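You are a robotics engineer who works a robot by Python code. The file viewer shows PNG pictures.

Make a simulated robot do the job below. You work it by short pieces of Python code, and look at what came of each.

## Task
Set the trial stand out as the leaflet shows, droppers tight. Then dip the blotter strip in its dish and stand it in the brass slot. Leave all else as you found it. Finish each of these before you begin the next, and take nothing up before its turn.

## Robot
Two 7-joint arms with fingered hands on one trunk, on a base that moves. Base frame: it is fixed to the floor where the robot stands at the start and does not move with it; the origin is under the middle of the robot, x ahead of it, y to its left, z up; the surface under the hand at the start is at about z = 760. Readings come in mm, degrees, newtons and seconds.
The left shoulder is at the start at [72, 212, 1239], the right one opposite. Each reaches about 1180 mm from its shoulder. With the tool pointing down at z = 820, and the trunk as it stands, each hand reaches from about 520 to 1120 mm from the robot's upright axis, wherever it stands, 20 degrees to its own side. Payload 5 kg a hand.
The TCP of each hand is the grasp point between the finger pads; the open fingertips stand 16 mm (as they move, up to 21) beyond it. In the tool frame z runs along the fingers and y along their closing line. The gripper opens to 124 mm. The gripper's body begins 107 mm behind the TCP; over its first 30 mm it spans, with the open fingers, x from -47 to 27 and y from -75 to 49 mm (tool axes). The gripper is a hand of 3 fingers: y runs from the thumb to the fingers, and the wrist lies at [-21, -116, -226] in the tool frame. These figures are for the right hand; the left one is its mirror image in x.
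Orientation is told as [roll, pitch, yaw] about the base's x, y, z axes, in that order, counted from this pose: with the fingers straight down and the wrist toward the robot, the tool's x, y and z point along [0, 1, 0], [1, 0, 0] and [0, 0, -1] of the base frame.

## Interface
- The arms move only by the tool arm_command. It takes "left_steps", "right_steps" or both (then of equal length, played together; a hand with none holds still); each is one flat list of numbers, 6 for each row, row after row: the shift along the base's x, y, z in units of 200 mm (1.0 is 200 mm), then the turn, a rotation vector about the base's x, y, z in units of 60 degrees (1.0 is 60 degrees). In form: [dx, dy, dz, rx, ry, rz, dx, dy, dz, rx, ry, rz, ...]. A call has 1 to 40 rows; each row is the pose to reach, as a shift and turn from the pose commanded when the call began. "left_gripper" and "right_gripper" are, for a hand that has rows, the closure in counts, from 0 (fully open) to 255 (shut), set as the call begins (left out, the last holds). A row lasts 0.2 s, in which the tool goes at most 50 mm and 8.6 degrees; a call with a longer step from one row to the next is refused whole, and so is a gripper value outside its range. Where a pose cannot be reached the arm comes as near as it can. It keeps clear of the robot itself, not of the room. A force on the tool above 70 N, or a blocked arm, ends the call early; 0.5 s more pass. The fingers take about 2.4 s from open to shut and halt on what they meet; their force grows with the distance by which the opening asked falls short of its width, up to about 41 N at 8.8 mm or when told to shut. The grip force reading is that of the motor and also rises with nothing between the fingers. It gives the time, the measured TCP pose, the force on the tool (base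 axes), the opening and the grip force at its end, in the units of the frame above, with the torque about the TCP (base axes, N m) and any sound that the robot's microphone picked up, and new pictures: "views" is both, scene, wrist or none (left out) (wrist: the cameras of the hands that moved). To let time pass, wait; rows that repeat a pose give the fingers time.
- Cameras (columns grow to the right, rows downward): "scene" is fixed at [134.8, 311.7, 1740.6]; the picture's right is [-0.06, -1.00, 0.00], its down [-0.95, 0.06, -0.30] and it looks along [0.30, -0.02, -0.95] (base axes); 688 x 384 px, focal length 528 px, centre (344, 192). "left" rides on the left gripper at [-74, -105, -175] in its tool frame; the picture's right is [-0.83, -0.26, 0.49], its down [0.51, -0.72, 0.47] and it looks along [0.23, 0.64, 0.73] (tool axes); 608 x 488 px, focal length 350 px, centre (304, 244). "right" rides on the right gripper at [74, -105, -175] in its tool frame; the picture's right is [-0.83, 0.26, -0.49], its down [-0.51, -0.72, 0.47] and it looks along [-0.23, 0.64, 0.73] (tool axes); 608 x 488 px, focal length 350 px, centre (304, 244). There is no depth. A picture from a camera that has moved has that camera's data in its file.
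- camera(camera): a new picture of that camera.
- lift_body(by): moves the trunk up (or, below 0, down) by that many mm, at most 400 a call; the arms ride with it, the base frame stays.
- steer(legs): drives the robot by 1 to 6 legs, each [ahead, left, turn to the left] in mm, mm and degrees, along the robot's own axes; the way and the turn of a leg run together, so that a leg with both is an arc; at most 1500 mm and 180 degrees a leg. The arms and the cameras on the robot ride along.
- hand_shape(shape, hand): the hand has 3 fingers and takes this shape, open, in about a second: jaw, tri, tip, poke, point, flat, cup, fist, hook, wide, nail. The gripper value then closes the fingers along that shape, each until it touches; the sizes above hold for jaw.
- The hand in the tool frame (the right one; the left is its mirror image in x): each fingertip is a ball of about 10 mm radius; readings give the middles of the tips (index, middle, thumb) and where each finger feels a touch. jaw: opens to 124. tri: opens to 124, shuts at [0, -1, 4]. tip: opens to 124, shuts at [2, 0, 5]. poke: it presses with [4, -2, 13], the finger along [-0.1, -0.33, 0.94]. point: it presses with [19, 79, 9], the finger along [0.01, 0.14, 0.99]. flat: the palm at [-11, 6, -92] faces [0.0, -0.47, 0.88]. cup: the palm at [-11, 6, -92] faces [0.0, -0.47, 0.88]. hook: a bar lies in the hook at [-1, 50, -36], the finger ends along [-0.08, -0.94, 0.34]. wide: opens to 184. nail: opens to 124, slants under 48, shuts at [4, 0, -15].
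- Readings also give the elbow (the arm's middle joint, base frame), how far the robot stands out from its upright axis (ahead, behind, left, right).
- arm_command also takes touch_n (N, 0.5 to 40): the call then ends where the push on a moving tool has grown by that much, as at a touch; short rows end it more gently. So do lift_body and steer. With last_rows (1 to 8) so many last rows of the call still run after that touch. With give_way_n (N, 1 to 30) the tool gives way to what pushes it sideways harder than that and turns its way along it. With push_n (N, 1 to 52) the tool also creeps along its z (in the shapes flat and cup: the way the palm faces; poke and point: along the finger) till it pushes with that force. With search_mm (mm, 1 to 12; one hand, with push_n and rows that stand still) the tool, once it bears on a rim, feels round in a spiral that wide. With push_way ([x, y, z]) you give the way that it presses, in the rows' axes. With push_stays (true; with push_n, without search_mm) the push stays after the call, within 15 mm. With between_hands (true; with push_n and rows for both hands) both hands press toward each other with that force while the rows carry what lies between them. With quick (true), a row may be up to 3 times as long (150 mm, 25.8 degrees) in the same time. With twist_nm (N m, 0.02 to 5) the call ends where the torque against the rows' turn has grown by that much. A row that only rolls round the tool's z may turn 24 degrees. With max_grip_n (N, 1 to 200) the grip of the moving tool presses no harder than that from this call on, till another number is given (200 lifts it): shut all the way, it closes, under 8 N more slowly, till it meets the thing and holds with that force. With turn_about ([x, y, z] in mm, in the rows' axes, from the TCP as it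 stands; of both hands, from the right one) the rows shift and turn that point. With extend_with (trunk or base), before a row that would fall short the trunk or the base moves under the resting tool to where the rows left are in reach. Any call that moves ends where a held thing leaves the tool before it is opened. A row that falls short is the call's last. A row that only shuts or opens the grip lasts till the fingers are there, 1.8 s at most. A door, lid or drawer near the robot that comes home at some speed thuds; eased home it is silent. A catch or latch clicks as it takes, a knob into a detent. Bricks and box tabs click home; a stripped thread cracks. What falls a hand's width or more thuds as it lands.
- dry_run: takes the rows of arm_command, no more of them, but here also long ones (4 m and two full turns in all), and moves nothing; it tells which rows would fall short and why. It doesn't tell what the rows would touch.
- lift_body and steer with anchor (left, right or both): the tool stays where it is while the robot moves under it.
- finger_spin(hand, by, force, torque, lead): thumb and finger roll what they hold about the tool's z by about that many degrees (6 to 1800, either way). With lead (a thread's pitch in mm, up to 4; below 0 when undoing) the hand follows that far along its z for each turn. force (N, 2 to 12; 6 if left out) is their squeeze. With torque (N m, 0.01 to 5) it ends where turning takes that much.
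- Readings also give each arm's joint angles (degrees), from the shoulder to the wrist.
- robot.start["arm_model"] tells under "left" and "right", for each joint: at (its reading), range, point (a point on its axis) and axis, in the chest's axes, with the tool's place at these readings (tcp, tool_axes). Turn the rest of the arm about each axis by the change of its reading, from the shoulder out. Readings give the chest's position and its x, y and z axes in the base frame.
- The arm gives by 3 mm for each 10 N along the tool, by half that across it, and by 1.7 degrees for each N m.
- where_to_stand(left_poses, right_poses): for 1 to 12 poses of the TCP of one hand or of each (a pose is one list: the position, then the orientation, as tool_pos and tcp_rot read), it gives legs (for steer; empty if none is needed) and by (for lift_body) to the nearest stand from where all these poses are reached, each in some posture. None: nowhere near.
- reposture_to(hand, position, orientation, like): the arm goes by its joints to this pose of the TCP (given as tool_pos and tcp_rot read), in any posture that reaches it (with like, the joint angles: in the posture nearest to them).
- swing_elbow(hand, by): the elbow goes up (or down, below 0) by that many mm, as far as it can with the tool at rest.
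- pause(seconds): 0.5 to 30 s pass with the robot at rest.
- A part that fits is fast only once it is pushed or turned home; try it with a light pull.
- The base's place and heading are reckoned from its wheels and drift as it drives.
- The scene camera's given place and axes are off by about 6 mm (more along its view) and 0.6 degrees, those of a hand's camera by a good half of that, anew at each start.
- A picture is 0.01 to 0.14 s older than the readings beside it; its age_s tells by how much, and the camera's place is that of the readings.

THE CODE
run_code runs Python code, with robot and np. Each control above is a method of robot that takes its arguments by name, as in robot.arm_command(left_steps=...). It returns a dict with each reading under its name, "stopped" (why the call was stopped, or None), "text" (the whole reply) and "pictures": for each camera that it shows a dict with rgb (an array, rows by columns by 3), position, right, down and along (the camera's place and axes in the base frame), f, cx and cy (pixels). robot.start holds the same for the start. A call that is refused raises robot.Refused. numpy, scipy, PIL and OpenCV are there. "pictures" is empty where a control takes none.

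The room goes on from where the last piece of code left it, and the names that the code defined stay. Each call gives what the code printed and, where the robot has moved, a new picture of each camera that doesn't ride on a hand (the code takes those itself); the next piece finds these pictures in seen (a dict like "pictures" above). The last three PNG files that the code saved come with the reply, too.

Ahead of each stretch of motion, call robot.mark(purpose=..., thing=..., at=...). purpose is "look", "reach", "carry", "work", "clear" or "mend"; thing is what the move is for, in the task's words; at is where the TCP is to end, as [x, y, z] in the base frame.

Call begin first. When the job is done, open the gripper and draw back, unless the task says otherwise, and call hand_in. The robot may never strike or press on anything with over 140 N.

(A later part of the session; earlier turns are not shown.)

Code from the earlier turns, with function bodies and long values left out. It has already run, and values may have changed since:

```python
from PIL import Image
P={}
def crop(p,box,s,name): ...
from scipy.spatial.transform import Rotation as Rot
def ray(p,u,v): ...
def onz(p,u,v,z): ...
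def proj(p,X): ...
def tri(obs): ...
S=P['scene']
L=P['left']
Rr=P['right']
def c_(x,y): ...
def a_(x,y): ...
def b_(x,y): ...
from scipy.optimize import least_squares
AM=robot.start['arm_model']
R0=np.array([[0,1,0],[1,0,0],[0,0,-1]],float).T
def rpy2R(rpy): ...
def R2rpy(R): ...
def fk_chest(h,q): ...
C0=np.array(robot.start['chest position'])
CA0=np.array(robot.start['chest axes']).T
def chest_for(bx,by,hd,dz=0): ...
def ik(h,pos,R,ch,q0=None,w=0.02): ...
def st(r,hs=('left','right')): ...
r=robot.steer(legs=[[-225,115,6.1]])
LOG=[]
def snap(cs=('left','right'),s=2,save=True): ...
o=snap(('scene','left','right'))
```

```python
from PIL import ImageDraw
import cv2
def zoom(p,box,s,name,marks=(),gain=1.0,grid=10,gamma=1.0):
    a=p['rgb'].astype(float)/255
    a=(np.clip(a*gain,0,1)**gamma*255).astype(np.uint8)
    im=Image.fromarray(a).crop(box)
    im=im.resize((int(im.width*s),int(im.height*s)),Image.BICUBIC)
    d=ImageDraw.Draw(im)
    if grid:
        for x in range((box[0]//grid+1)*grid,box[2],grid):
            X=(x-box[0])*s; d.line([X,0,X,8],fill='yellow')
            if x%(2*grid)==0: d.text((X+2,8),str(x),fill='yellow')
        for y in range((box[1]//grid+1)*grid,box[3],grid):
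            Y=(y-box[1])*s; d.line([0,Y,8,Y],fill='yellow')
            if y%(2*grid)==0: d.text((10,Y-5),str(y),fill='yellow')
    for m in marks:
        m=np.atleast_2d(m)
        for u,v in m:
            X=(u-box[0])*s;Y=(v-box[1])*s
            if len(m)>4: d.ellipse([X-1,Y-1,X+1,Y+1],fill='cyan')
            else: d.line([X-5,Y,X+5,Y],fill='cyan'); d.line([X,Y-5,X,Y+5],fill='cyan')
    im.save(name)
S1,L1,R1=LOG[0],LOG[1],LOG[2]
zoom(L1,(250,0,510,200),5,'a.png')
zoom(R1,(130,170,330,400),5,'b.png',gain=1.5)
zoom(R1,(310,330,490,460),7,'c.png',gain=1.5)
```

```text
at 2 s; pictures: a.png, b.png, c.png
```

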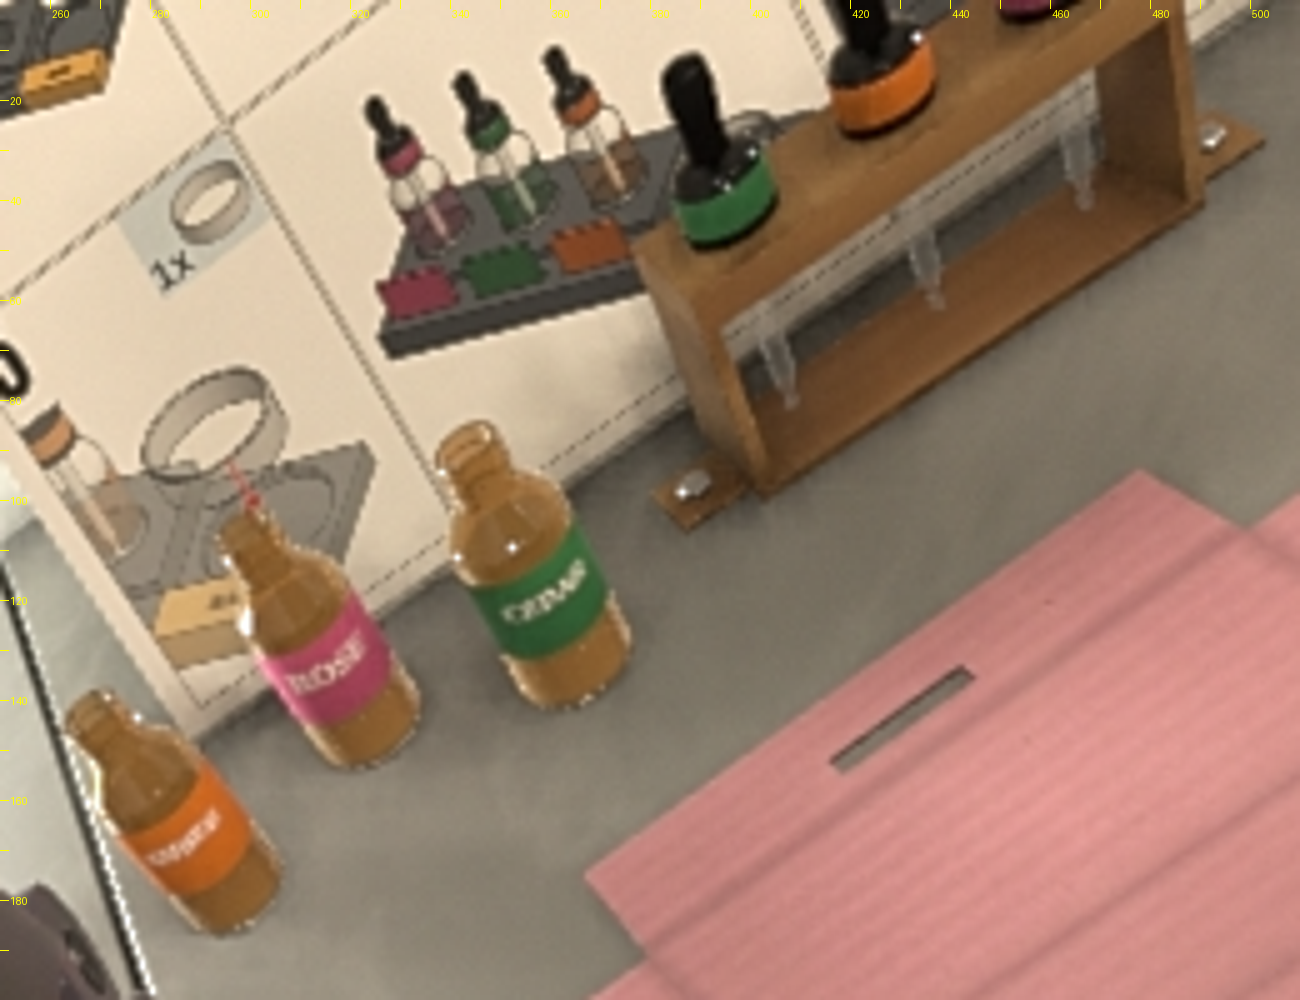

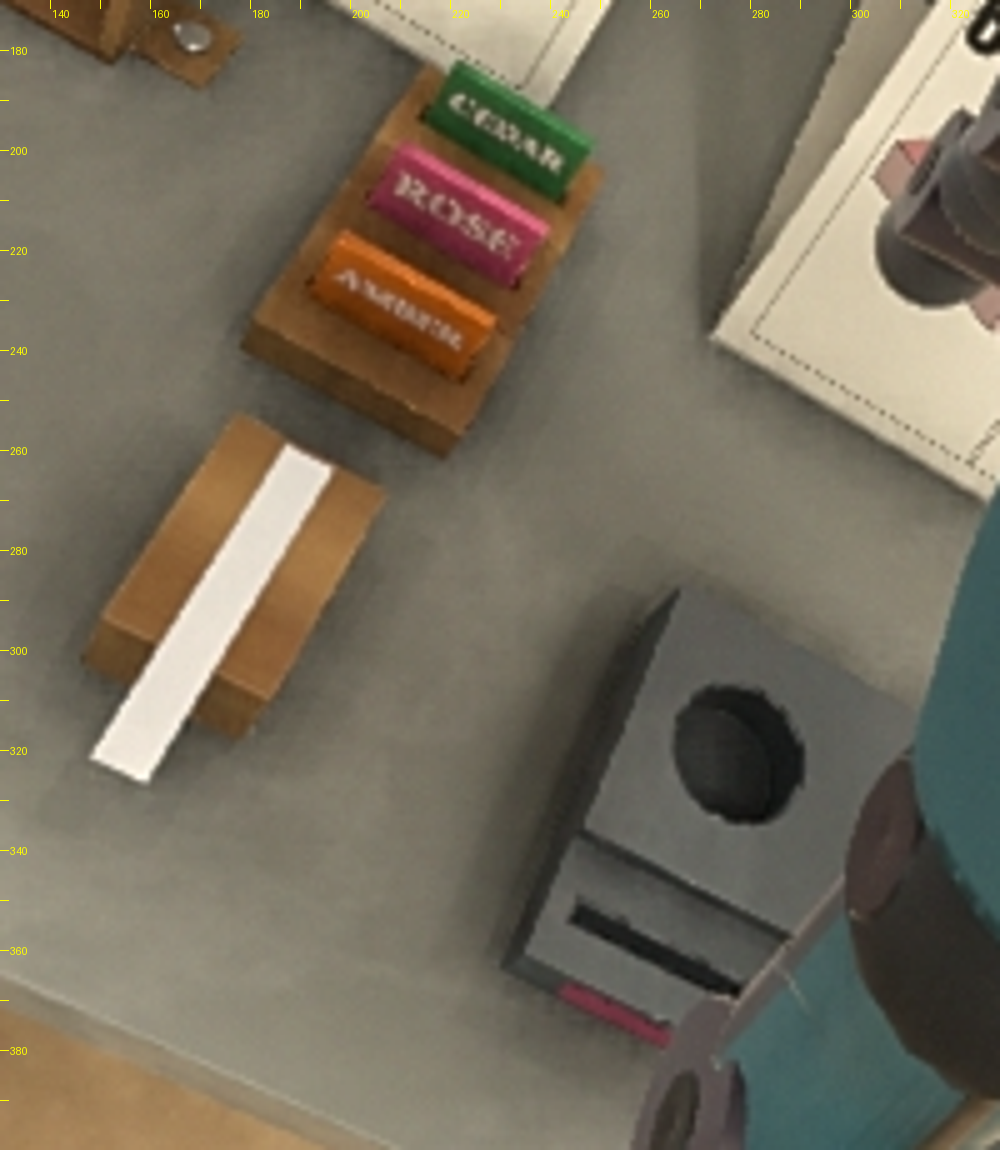

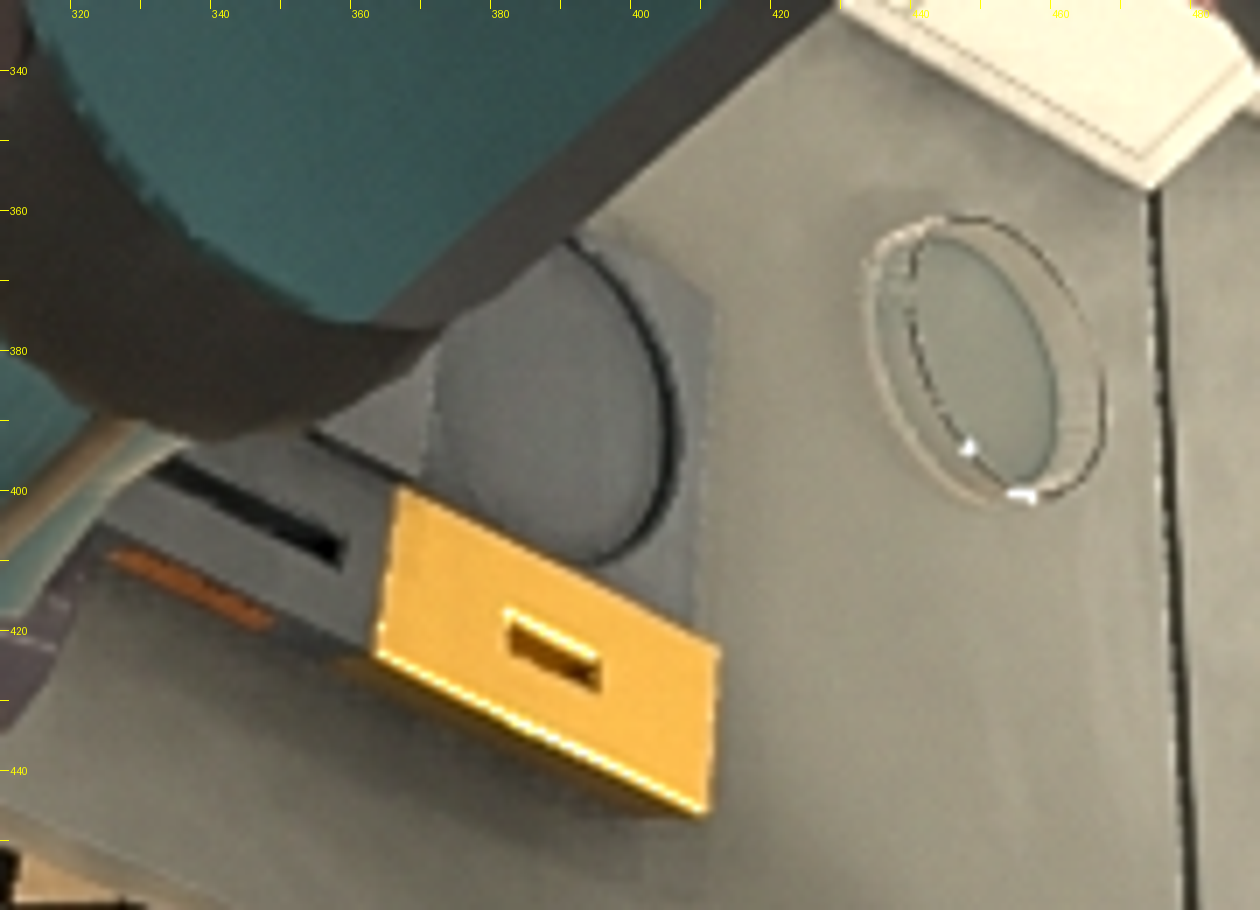

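```python
zoom(S1,(115,105,325,235),7,'a.png',gain=1.5)
zoom(S,(325,100,465,230),8,'b.png',gain=1.6)
zoom(S,(460,85,610,215),8,'c.png',gain=1.6)
```

```text
at 2 s; pictures: a.png, b.png, c.png
```

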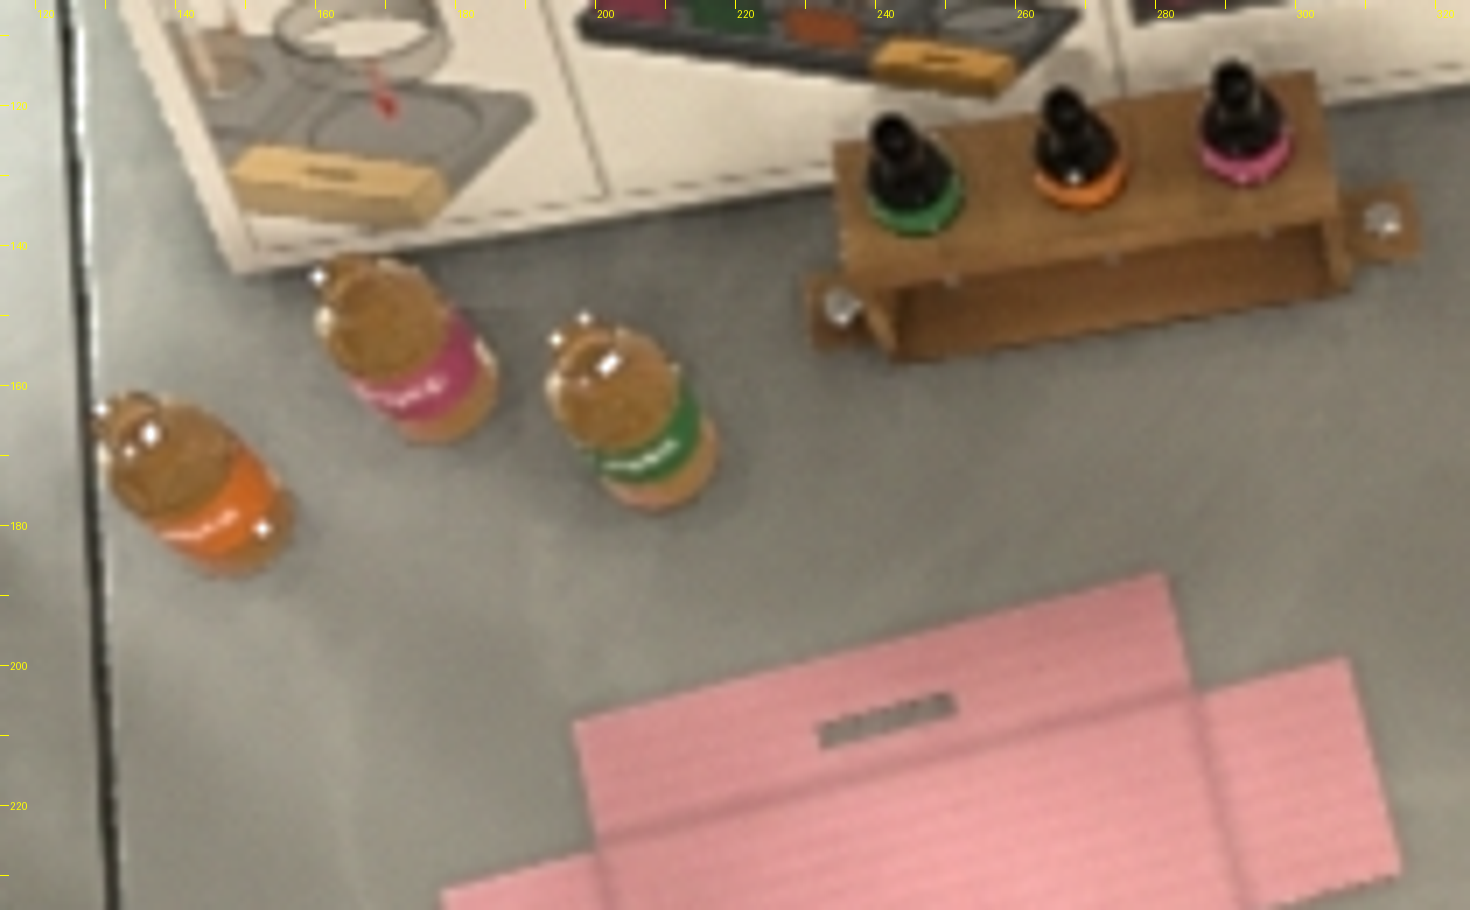

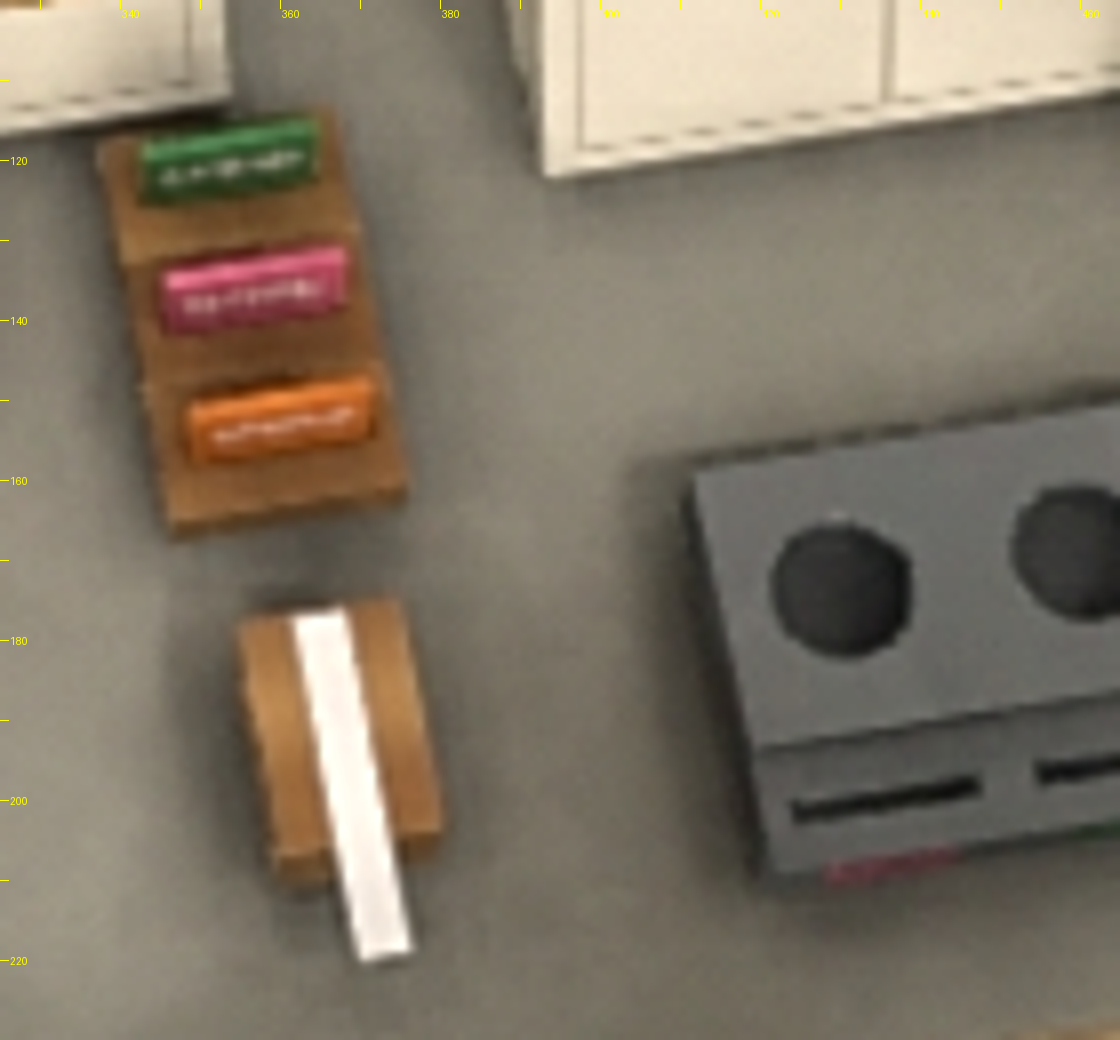

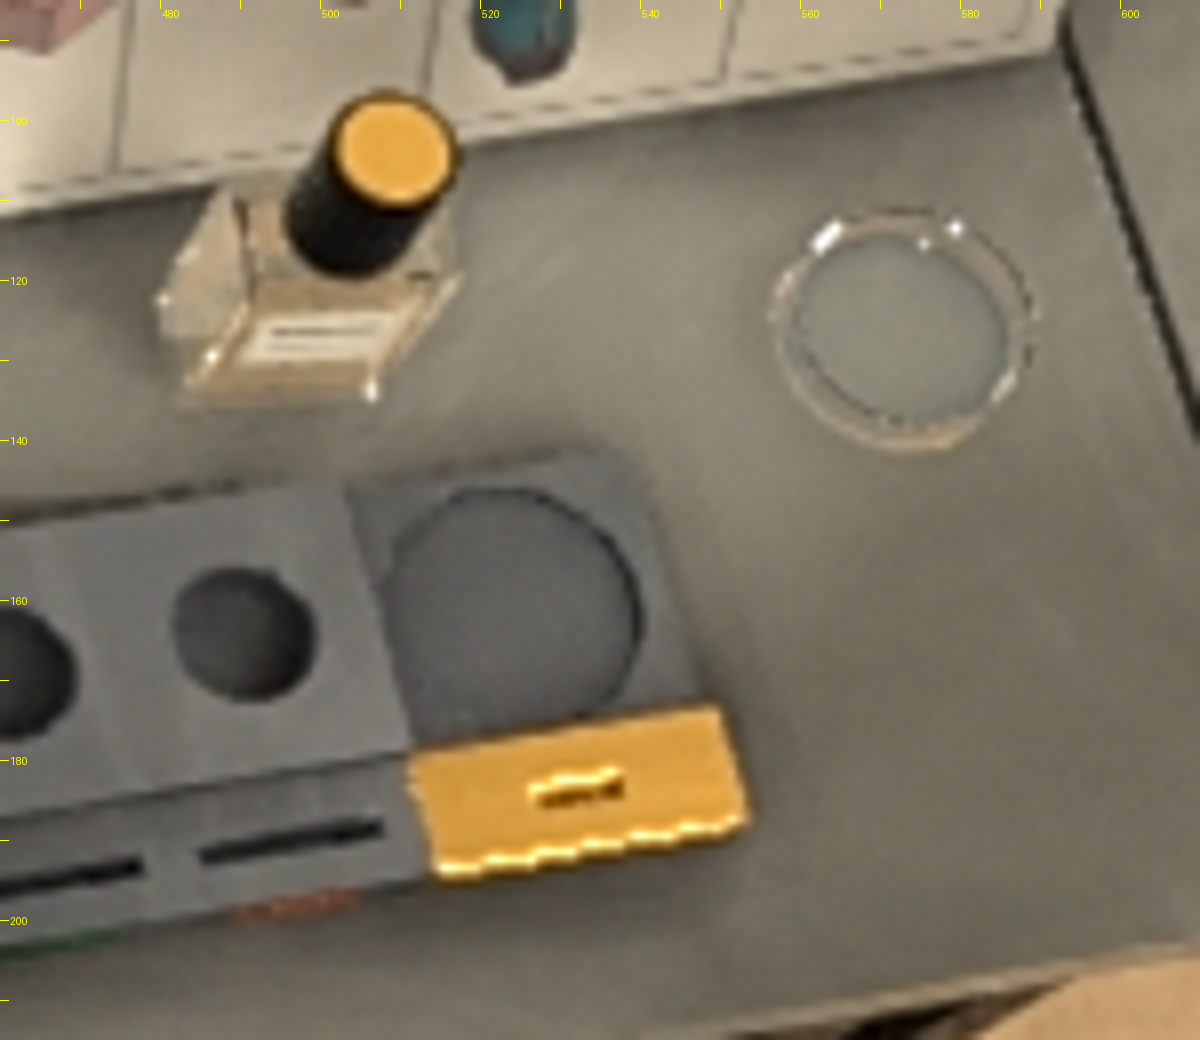

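```python
zoom(R1,(0,40,270,290),4.5,'a.png',gain=1.5)
zoom(L,(290,110,608,450),3.5,'b.png',gain=1.2)
zoom(L1,(290,60,608,320),4,'c.png',gain=1.0)
```

```text
at 2 s; pictures: a.png, b.png, c.png
```

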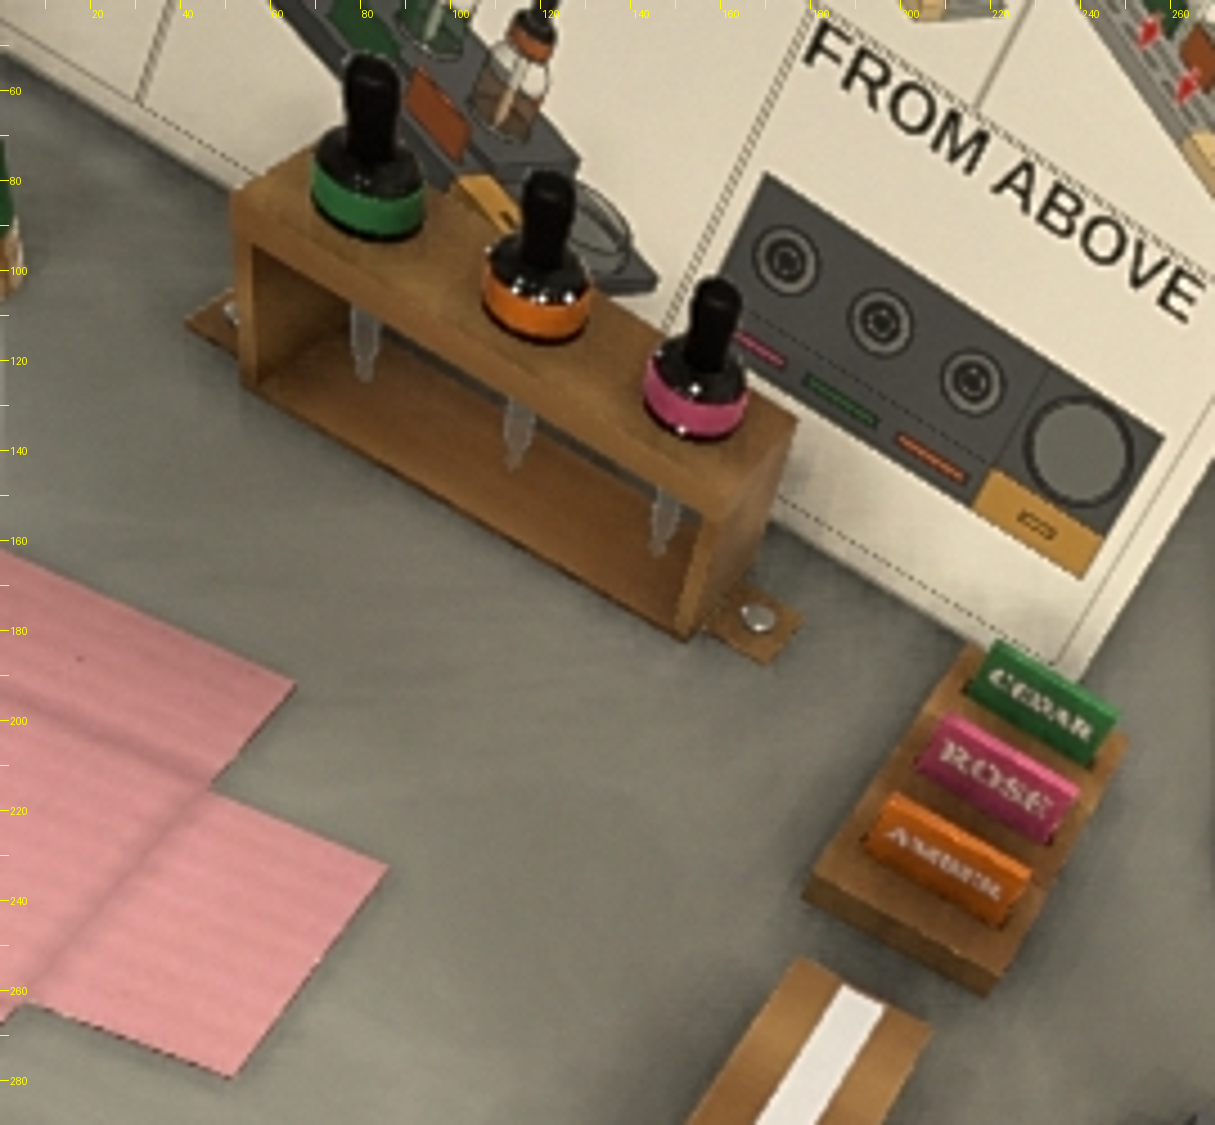

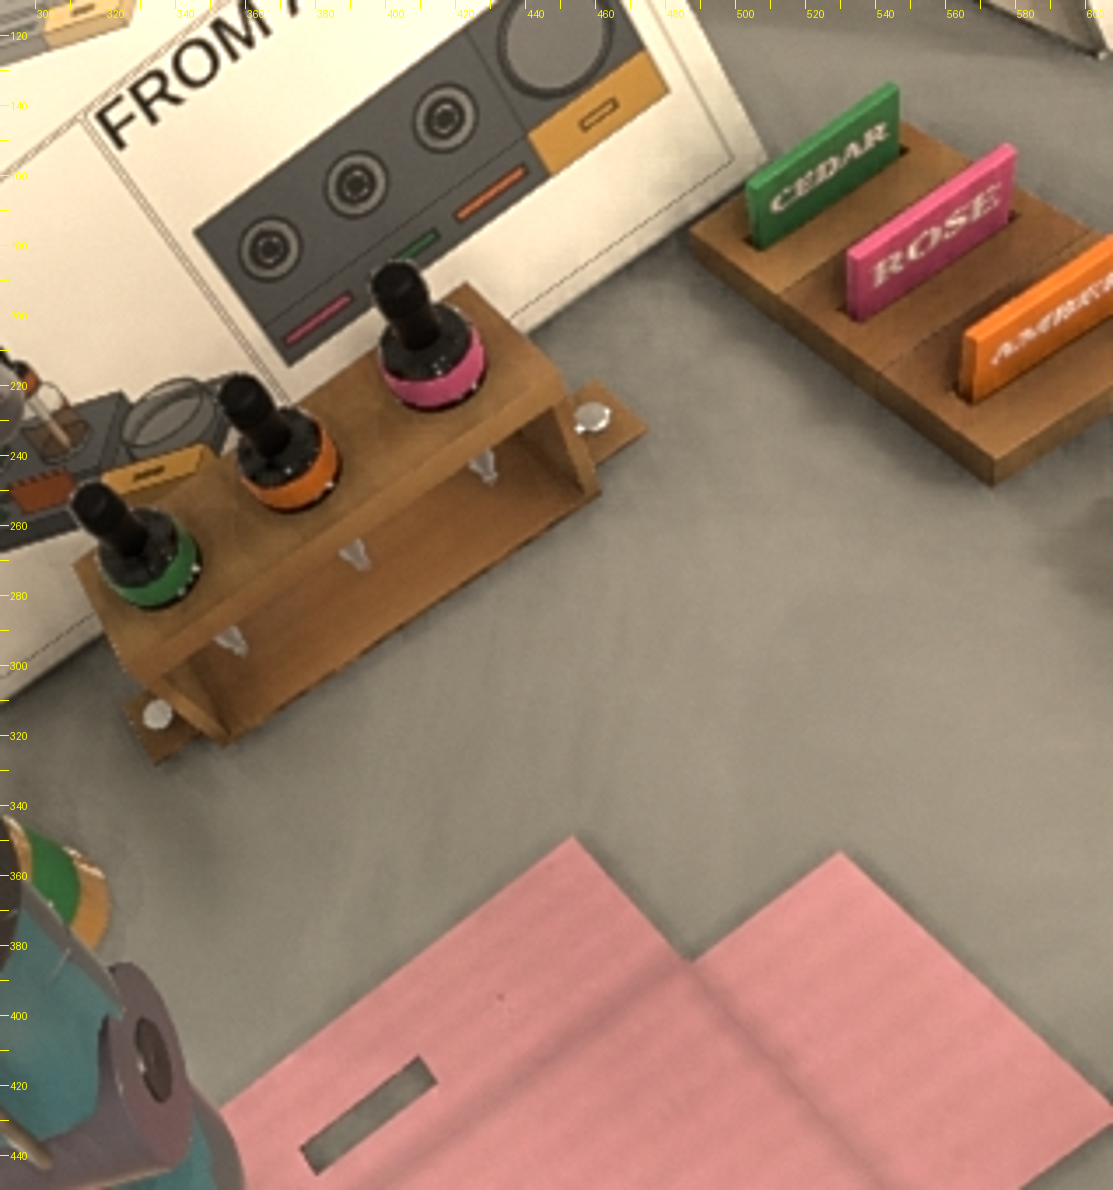

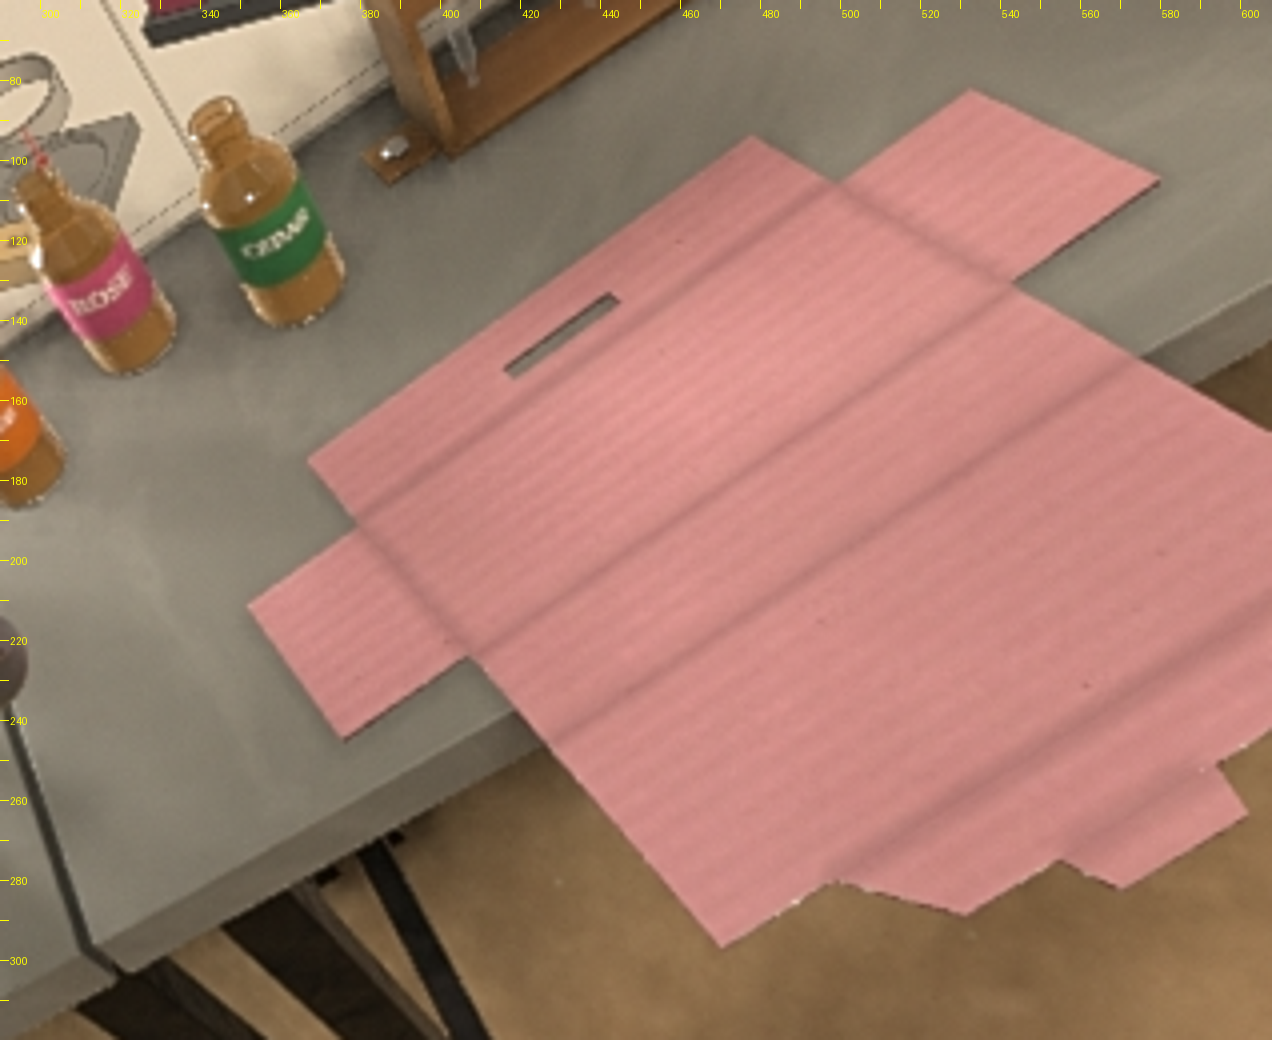

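```python
for p,c in((S,'scene'),(L,'left'),(Rr,'right')):
    p=dict(p);p['cam']=c;p['ep']=0;LOG.append(p)   # idx 3,4,5
iS,iL1,iR1,iL0,iR0=0,1,2,4,5
OBS={}
def add(i,box,s,d,sig=1.0):
    for n,(x,y) in d.items(): OBS.setdefault(n,{})[i]=(box[0]+x/s,box[1]+y/s,sig)
add(iS,(115,105),7,dict(cA=(1162,573),cB=(1349,657),cC=(1401,872),cD=(573,721),cE=(440,890),scrL=(842,307),scrR=(1383,220),rkBL=(833,144),rkBR=(1313,70),rkFL0=(893,363),rkFR0=(1352,291),dG=(889,132),dA=(1060,105),dR=(1234,79),lfBL=(238,274),slotc=(887,720)))
add(iS,(325,100),8,dict(stFL=(293,616),stFR=(346,608),stNL=(360,963),stNR=(413,950),blFL=(238,621),blFR=(400,598),blNR=(443,831),sBL=(694,470),h1=(842,591),lf2BL=(545,178),tCl=(141,147),tCr=(316,122),tRl=(164,276),tRr=(347,252),tAl=(187,405),tAr=(372,382),s1l=(791,812)))
add(iS,(460,85),8,dict(brBL=(408,753),brBR=(720,705),brFR=(751,826),brFL=(437,882),s3r=(383,827),perf=(394,149),lf2BR=(1056,50)))
add(iR1,(130,170),5,dict(stFL=(287,444),stFR=(334,467),stNL=(90,758),stNR=(147,783),blFL=(238,411),blFR=(387,491),blNR=(270,701),sBL=(681,589),h1=(739,754),lf2BL=(711,339),tCl=(456,63),tCr=(592,143),tRl=(402,145),tRr=(549,229),tAl=(342,234),tAr=(495,319),s1l=(574,910)))
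add(iR1,(310,330),7,dict(brBL=(398,486),brBR=(720,648),brFR=(708,815),brFL=(372,654),s3r=(342,555),lf2BR=(1152,191)))
add(iR1,(0,40),4.5,dict(cA=(297,684),cB=(389,866),cC=(233,1078),scrR=(758,617),rkBR=(798,419),rkFL0=(243,388),rkFR0=(686,642),dG=(372,72),dA=(548,189),dR=(716,295),faBL=(765,171),faBR=(1165,436),faFR=(1082,578)))
add(iL0,(290,110),3.5,dict(cA=(574,835),cB=(841,850),scrL=(157,714),scrR=(592,416),rkBL=(73,566),rkBR=(467,283),rkFL0=(226,746),rkFR0=(601,492),dG=(96,503),dA=(245,395),dR=(398,281),slotc=(369,1115),faBL=(193,231),faFR=(669,92),tCl=(750,184),tCr=(895,85),tRl=(852,254),tRr=(1012,147),tAl=(969,334)))
add(iL0,(180,0),4,dict(faBR=(1110,366)))
add(iL1,(290,60),4,dict(cA=(753,135),cB=(971,88),cC=(1161,179),cD=(307,460),cE=(247,606),slotc=(561,335),cF=(344,740),cG=(722,947)))
add(iL1,(250,0),5,dict(scrL=(693,485),scrR=(1212,137),rkBL=(633,248),rkFL0=(764,498),rkFR0=(1204,207),dG=(685,70)))
add(iS,(0,0),2,dict(cF=(369,528),cG=(437,631)),1.5)
add(iS,(80,0),5,dict(faBL=(963,426),faBR=(1312,375),faFR=(1326,512)))
add(iR0,(0,0),2,dict(perf=(466,810),lf2BL=(31,618),lf2BR=(742,847)),1.5)
CAL={'scene':np.zeros(6),'left':np.zeros(6),'right':np.zeros(6),'drift':np.zeros(3)}
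def cor(p,cal=None):
    cal=cal or CAL
    A=np.array([p['right'],p['down'],p['along']],float).T
    U,_,Vt=np.linalg.svd(A);A=U@Vt
    c=cal[p['cam']]; pos=np.array(p['position'],float)+A@c[:3]; A=A@Rot.from_rotvec(np.radians(c[3:6])).as_matrix()
    if p.get('ep',1)==0 and p['cam']!='scene':
        Rz=Rot.from_euler('z',cal['drift'][2],degrees=True).as_matrix(); pos=Rz@pos+np.r_[cal['drift'][:2],0];A=Rz@A
    return dict(p,position=pos,right=A[:,0],down=A[:,1],along=A[:,2])
PT={};ZP={}
def ba(verbose=True):
    names=[n for n in OBS if len(OBS[n])>=2]
    X0=[PT[n] if n in PT else tri([(cor(LOG[i]),u,v) for i,(u,v,s) in OBS[n].items()])[0] for n in names]
    idx=sorted({i for n in names for i in OBS[n]})
    per={i:([k for k,n in enumerate(names) if i in OBS[n]],np.array([OBS[n][i] for n in names if i in OBS[n]])) for i in idx}
    def unp(x): return {'scene':x[0:6],'left':x[6:12],'right':x[12:18],'drift':x[18:21]},x[21:].reshape(-1,3)
    def f(x):
        cal,X=unp(x); res=[cal['scene']/[5,5,8,.5,.5,.5],cal['left']/[2.5,2.5,3,.3,.3,.3],cal['right']/[2.5,2.5,3,.3,.3,.3],cal['drift']/[6,6,.6]]
        for i in idx:
            k,ob=per[i]; res.append(((proj(cor(LOG[i],cal),X[k])-ob[:,:2])/(0.5*ob[:,2:3])).ravel())
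        res.append([(X[names.index(n)][2]-z)/s for n,(z,s) in ZP.items() if n in names])
        for fn in EXTRA: res.append(fn(cal,dict(zip(names,X))))
        return np.concatenate(res)
    x0=np.r_[CAL['scene'],CAL['left'],CAL['right'],CAL['drift'],np.ravel(X0)]
    s=least_squares(f,x0,loss='soft_l1',f_scale=1.5)
    cal,X=unp(s.x);CAL.update(cal);PT.update(dict(zip(names,X)))
    cov=np.linalg.inv(s.jac.T@s.jac); sd=np.sqrt(np.diag(cov))
    for k,a in zip(CAL,(0,6,12,18)): print(k,np.round(CAL[k],2).tolist(),'sd',np.round(sd[a:a+len(CAL[k])],2).tolist())
    if verbose:
        for n in names:
            if verbose is True or n in verbose: print(n,PT[n],{i:round(float(np.linalg.norm(proj(cor(LOG[i]),PT[n])-np.array(o[:2]))),1) for i,o in OBS[n].items()})
EXTRA=[lambda cal,X:[(X[a][2]-X['cA'][2])/0.7 for a in('cB','cC','cD','cE','cF','slotc')]+[(X[a][2]-X['brFL'][2])/0.5 for a in('brBL','brBR','brFR')]]
ba()
```

```text
scene [0.49, 2.47, -2.76, 0.2, -0.43, -0.47] sd [3.49, 4.01, 5.11, 0.24, 0.21, 0.22]
left [-1.7, -0.6, 5.67, 0.08, 0.01, -0.26] sd [2.31, 2.27, 3.08, 0.17, 0.22, 0.19]
right [1.28, 2.16, -2.09, -0.17, -0.19, 0.12] sd [2.27, 2.31, 2.95, 0.24, 0.19, 0.21]
drift [-7.32, 6.82, -0.03] sd [2.36, 1.96, 0.13]
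cA [457.4 422.2 770.3] {0: 0.4, 2: 0.1, 4: 0.1, 1: 0.1}
cB [430.1 372.4 770.6] {0: 0.5, 2: 0.1, 4: 0.2, 1: 0.3}
cC [368.7 358.8 770.3] {0: 0.2, 2: 0.1, 1: 0.0}
cD [421.8 584.1 770.3] {0: 0.2, 1: 0.2}
cE [376.  618.3 770.3] {0: 0.2, 1: 0.1}
scrL [540.9 512.9 772.9] {0: 0.7, 4: 0.5, 1: 0.1}
scrR [558.7 357.6 773.9] {0: 0.3, 2: 0.3, 4: 0.5, 1: 1.2}
rkBL [561.4 502.9 834.3] {0: 0.3, 4: 0.2, 1: 0.0}
rkBR [576.7 372.3 834.9] {0: 0.2, 2: 0.1, 4: 0.1}
rkFL0 [523.5 497.7 768.6] {0: 0.2, 2: 0.3, 4: 0.2, 1: 0.5}
rkFR0 [539.4 367.7 768.4] {0: 0.1, 2: 0.3, 4: 0.3, 1: 0.3}
dG [544.1 478.8 876.1] {0: 0.2, 2: 0.4, 4: 0.6, 1: 0.3}
dA [548.8 434.5 876.2] {0: 0.5, 2: 0.2, 4: 0.3}
dR [553.8 390.7 877. ] {0: 0.4, 2: 0.3, 4: 0.1}
slotc [418.4 498.7 770.4] {0: 0.2, 4: 0.1, 1: 0.1}
stFL [459.9 266.6 796.5] {0: 0.1, 2: 0.1}
stFR [459.7 254.5 800.5] {0: 0.3, 2: 0.2}
stNL [372.8 256.1 805.3] {0: 0.4, 2: 0.2}
stNR [374.3 244.2 806.7] {0: 0.0, 2: 0.0}
blFL [458.6 279.7 798.6] {0: 0.1, 2: 0.0}
blFR [460.8 241.5 803. ] {0: 0.2, 2: 0.1}
blNR [404.1 234.5 801.3] {0: 0.3, 2: 0.1}
sBL [497.4 166.3 783. ] {0: 0.1, 2: 0.1}
h1 [460.2 135.5 795.3] {0: 0.0, 2: 0.0}
lf2BL [581.  194.8 772.9] {0: 0.3, 2: 0.4, 5: 0.2}
tCl [577.  295.9 809.3] {0: 0.6, 2: 0.4, 4: 0.2}
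tCr [580.6 254.2 810.7] {0: 0.5, 2: 0.2, 4: 0.3}
tRl [542.8 291.7 809.2] {0: 0.7, 2: 0.3, 4: 0.1}
tRr [547.2 249.1 809.9] {0: 0.3, 2: 0.4, 4: 0.3}
tAl [508.8 287.8 809.5] {0: 0.8, 2: 0.3, 4: 0.1}
tAr [511.8 245.6 813.1] {0: 0.3, 2: 0.2}
s1l [409.3 150.9 784.3] {0: 0.0, 2: 0.0}
brBL [443.2 -18.1 788.7] {0: 0.5, 2: 0.3}
brBR [452.2 -94.6 788.7] {0: 0.2, 2: 0.1}
brFR [422.6 -97.2 788.8] {0: 0.4, 2: 0.3}
brFL [413.2 -20.8 788.8] {0: 0.7, 2: 0.4}
s3r [425.6  -9.8 789.2] {0: 0.1, 2: 0.1}
perf [556.8  -4.1 882.1] {0: 0.2, 5: 0.2}
lf2BR [ 629.7 -216.   774.2] {0: 0.1, 2: 0.3, 5: 0.6}
faBL [633.4 427.3 851.4] {2: 0.1, 4: 0.2, 0: 0.3}
faBR [648.3 293.6 852. ] {2: 0.2, 4: 0.1, 0: 0.2}
faFR [622.7 290.5 806.1] {2: 0.4, 4: 0.4, 0: 4.2}
cF [314.1 604.  770.2] {1: 0.2, 0: 0.5}
cG [218.7 539.  768.3] {1: 0.1, 0: 0.2}
at 2 s; pictures: none, as the robot has not moved
```

```python
def circ(c,r,n=48):
    t=np.linspace(0,2*np.pi,n,endpoint=False); return np.array(c)+np.c_[r*np.cos(t),r*np.sin(t),0*t]
def C(i): return cor(LOG[i])
B={}
B['rose']=tri([(C(iS),115+440/7,105+385/7),(C(iL1),250+368/5,718/5)])
B['cedar']=tri([(C(iS),115+660/7,105+455/7),(C(iL1),250+575/5,660/5)])
B['amber']=tri([(C(iS),115+236/7,105+520/7),(C(iL1),250+231/5,887/5),(C(iL0),440/2,850/2)])
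print(B)
print('tops',tri([(C(iS),115+578/7,105+345/7),(C(iL1),250+468/5,447/5)]),tri([(C(iS),115+127/7,105+418/7),(C(iL1),250+93/5,713/5),(C(iL0),336/2,840/2)]))
def bmodel(x,y,z0,R=15.5,H=76):
    return [circ((x,y,z0),R),circ((x,y,z0+18),R),circ((x,y,z0+40),R),circ((x,y,z0+52),R),circ((x,y,z0+H),8.5,24)]
ms=sum([bmodel(*B[n][0][:2],768) for n in B],[])
zoom(LOG[iL1],(250,70,390,200),8,'a.png',[proj(C(iL1),m) for m in ms])
zoom(LOG[iS],(120,130,230,195),10,'b.png',[proj(C(iS),m) for m in ms],gain=1.4)
zoom(LOG[iL0],(150,330,330,460),7,'c.png',[proj(C(iL0),m) for m in ms])
```

```text
{'rose': (array([521.9, 625. , 772.6]), [0.3, 0.3]), 'cedar': (array([498.1, 562.8, 772.1]), [0.5, 0.5]), 'amber': (array([486.4, 681.3, 771.3]), [1.8, 0.6, 2.2])}
tops (array([500.9, 564. , 847.1]), [1.1, 1.1]) (array([485.9, 680.9, 847.3]), [0.7, 0.8, 0.7])
at 2 s; pictures: a.png, b.png, c.png
```

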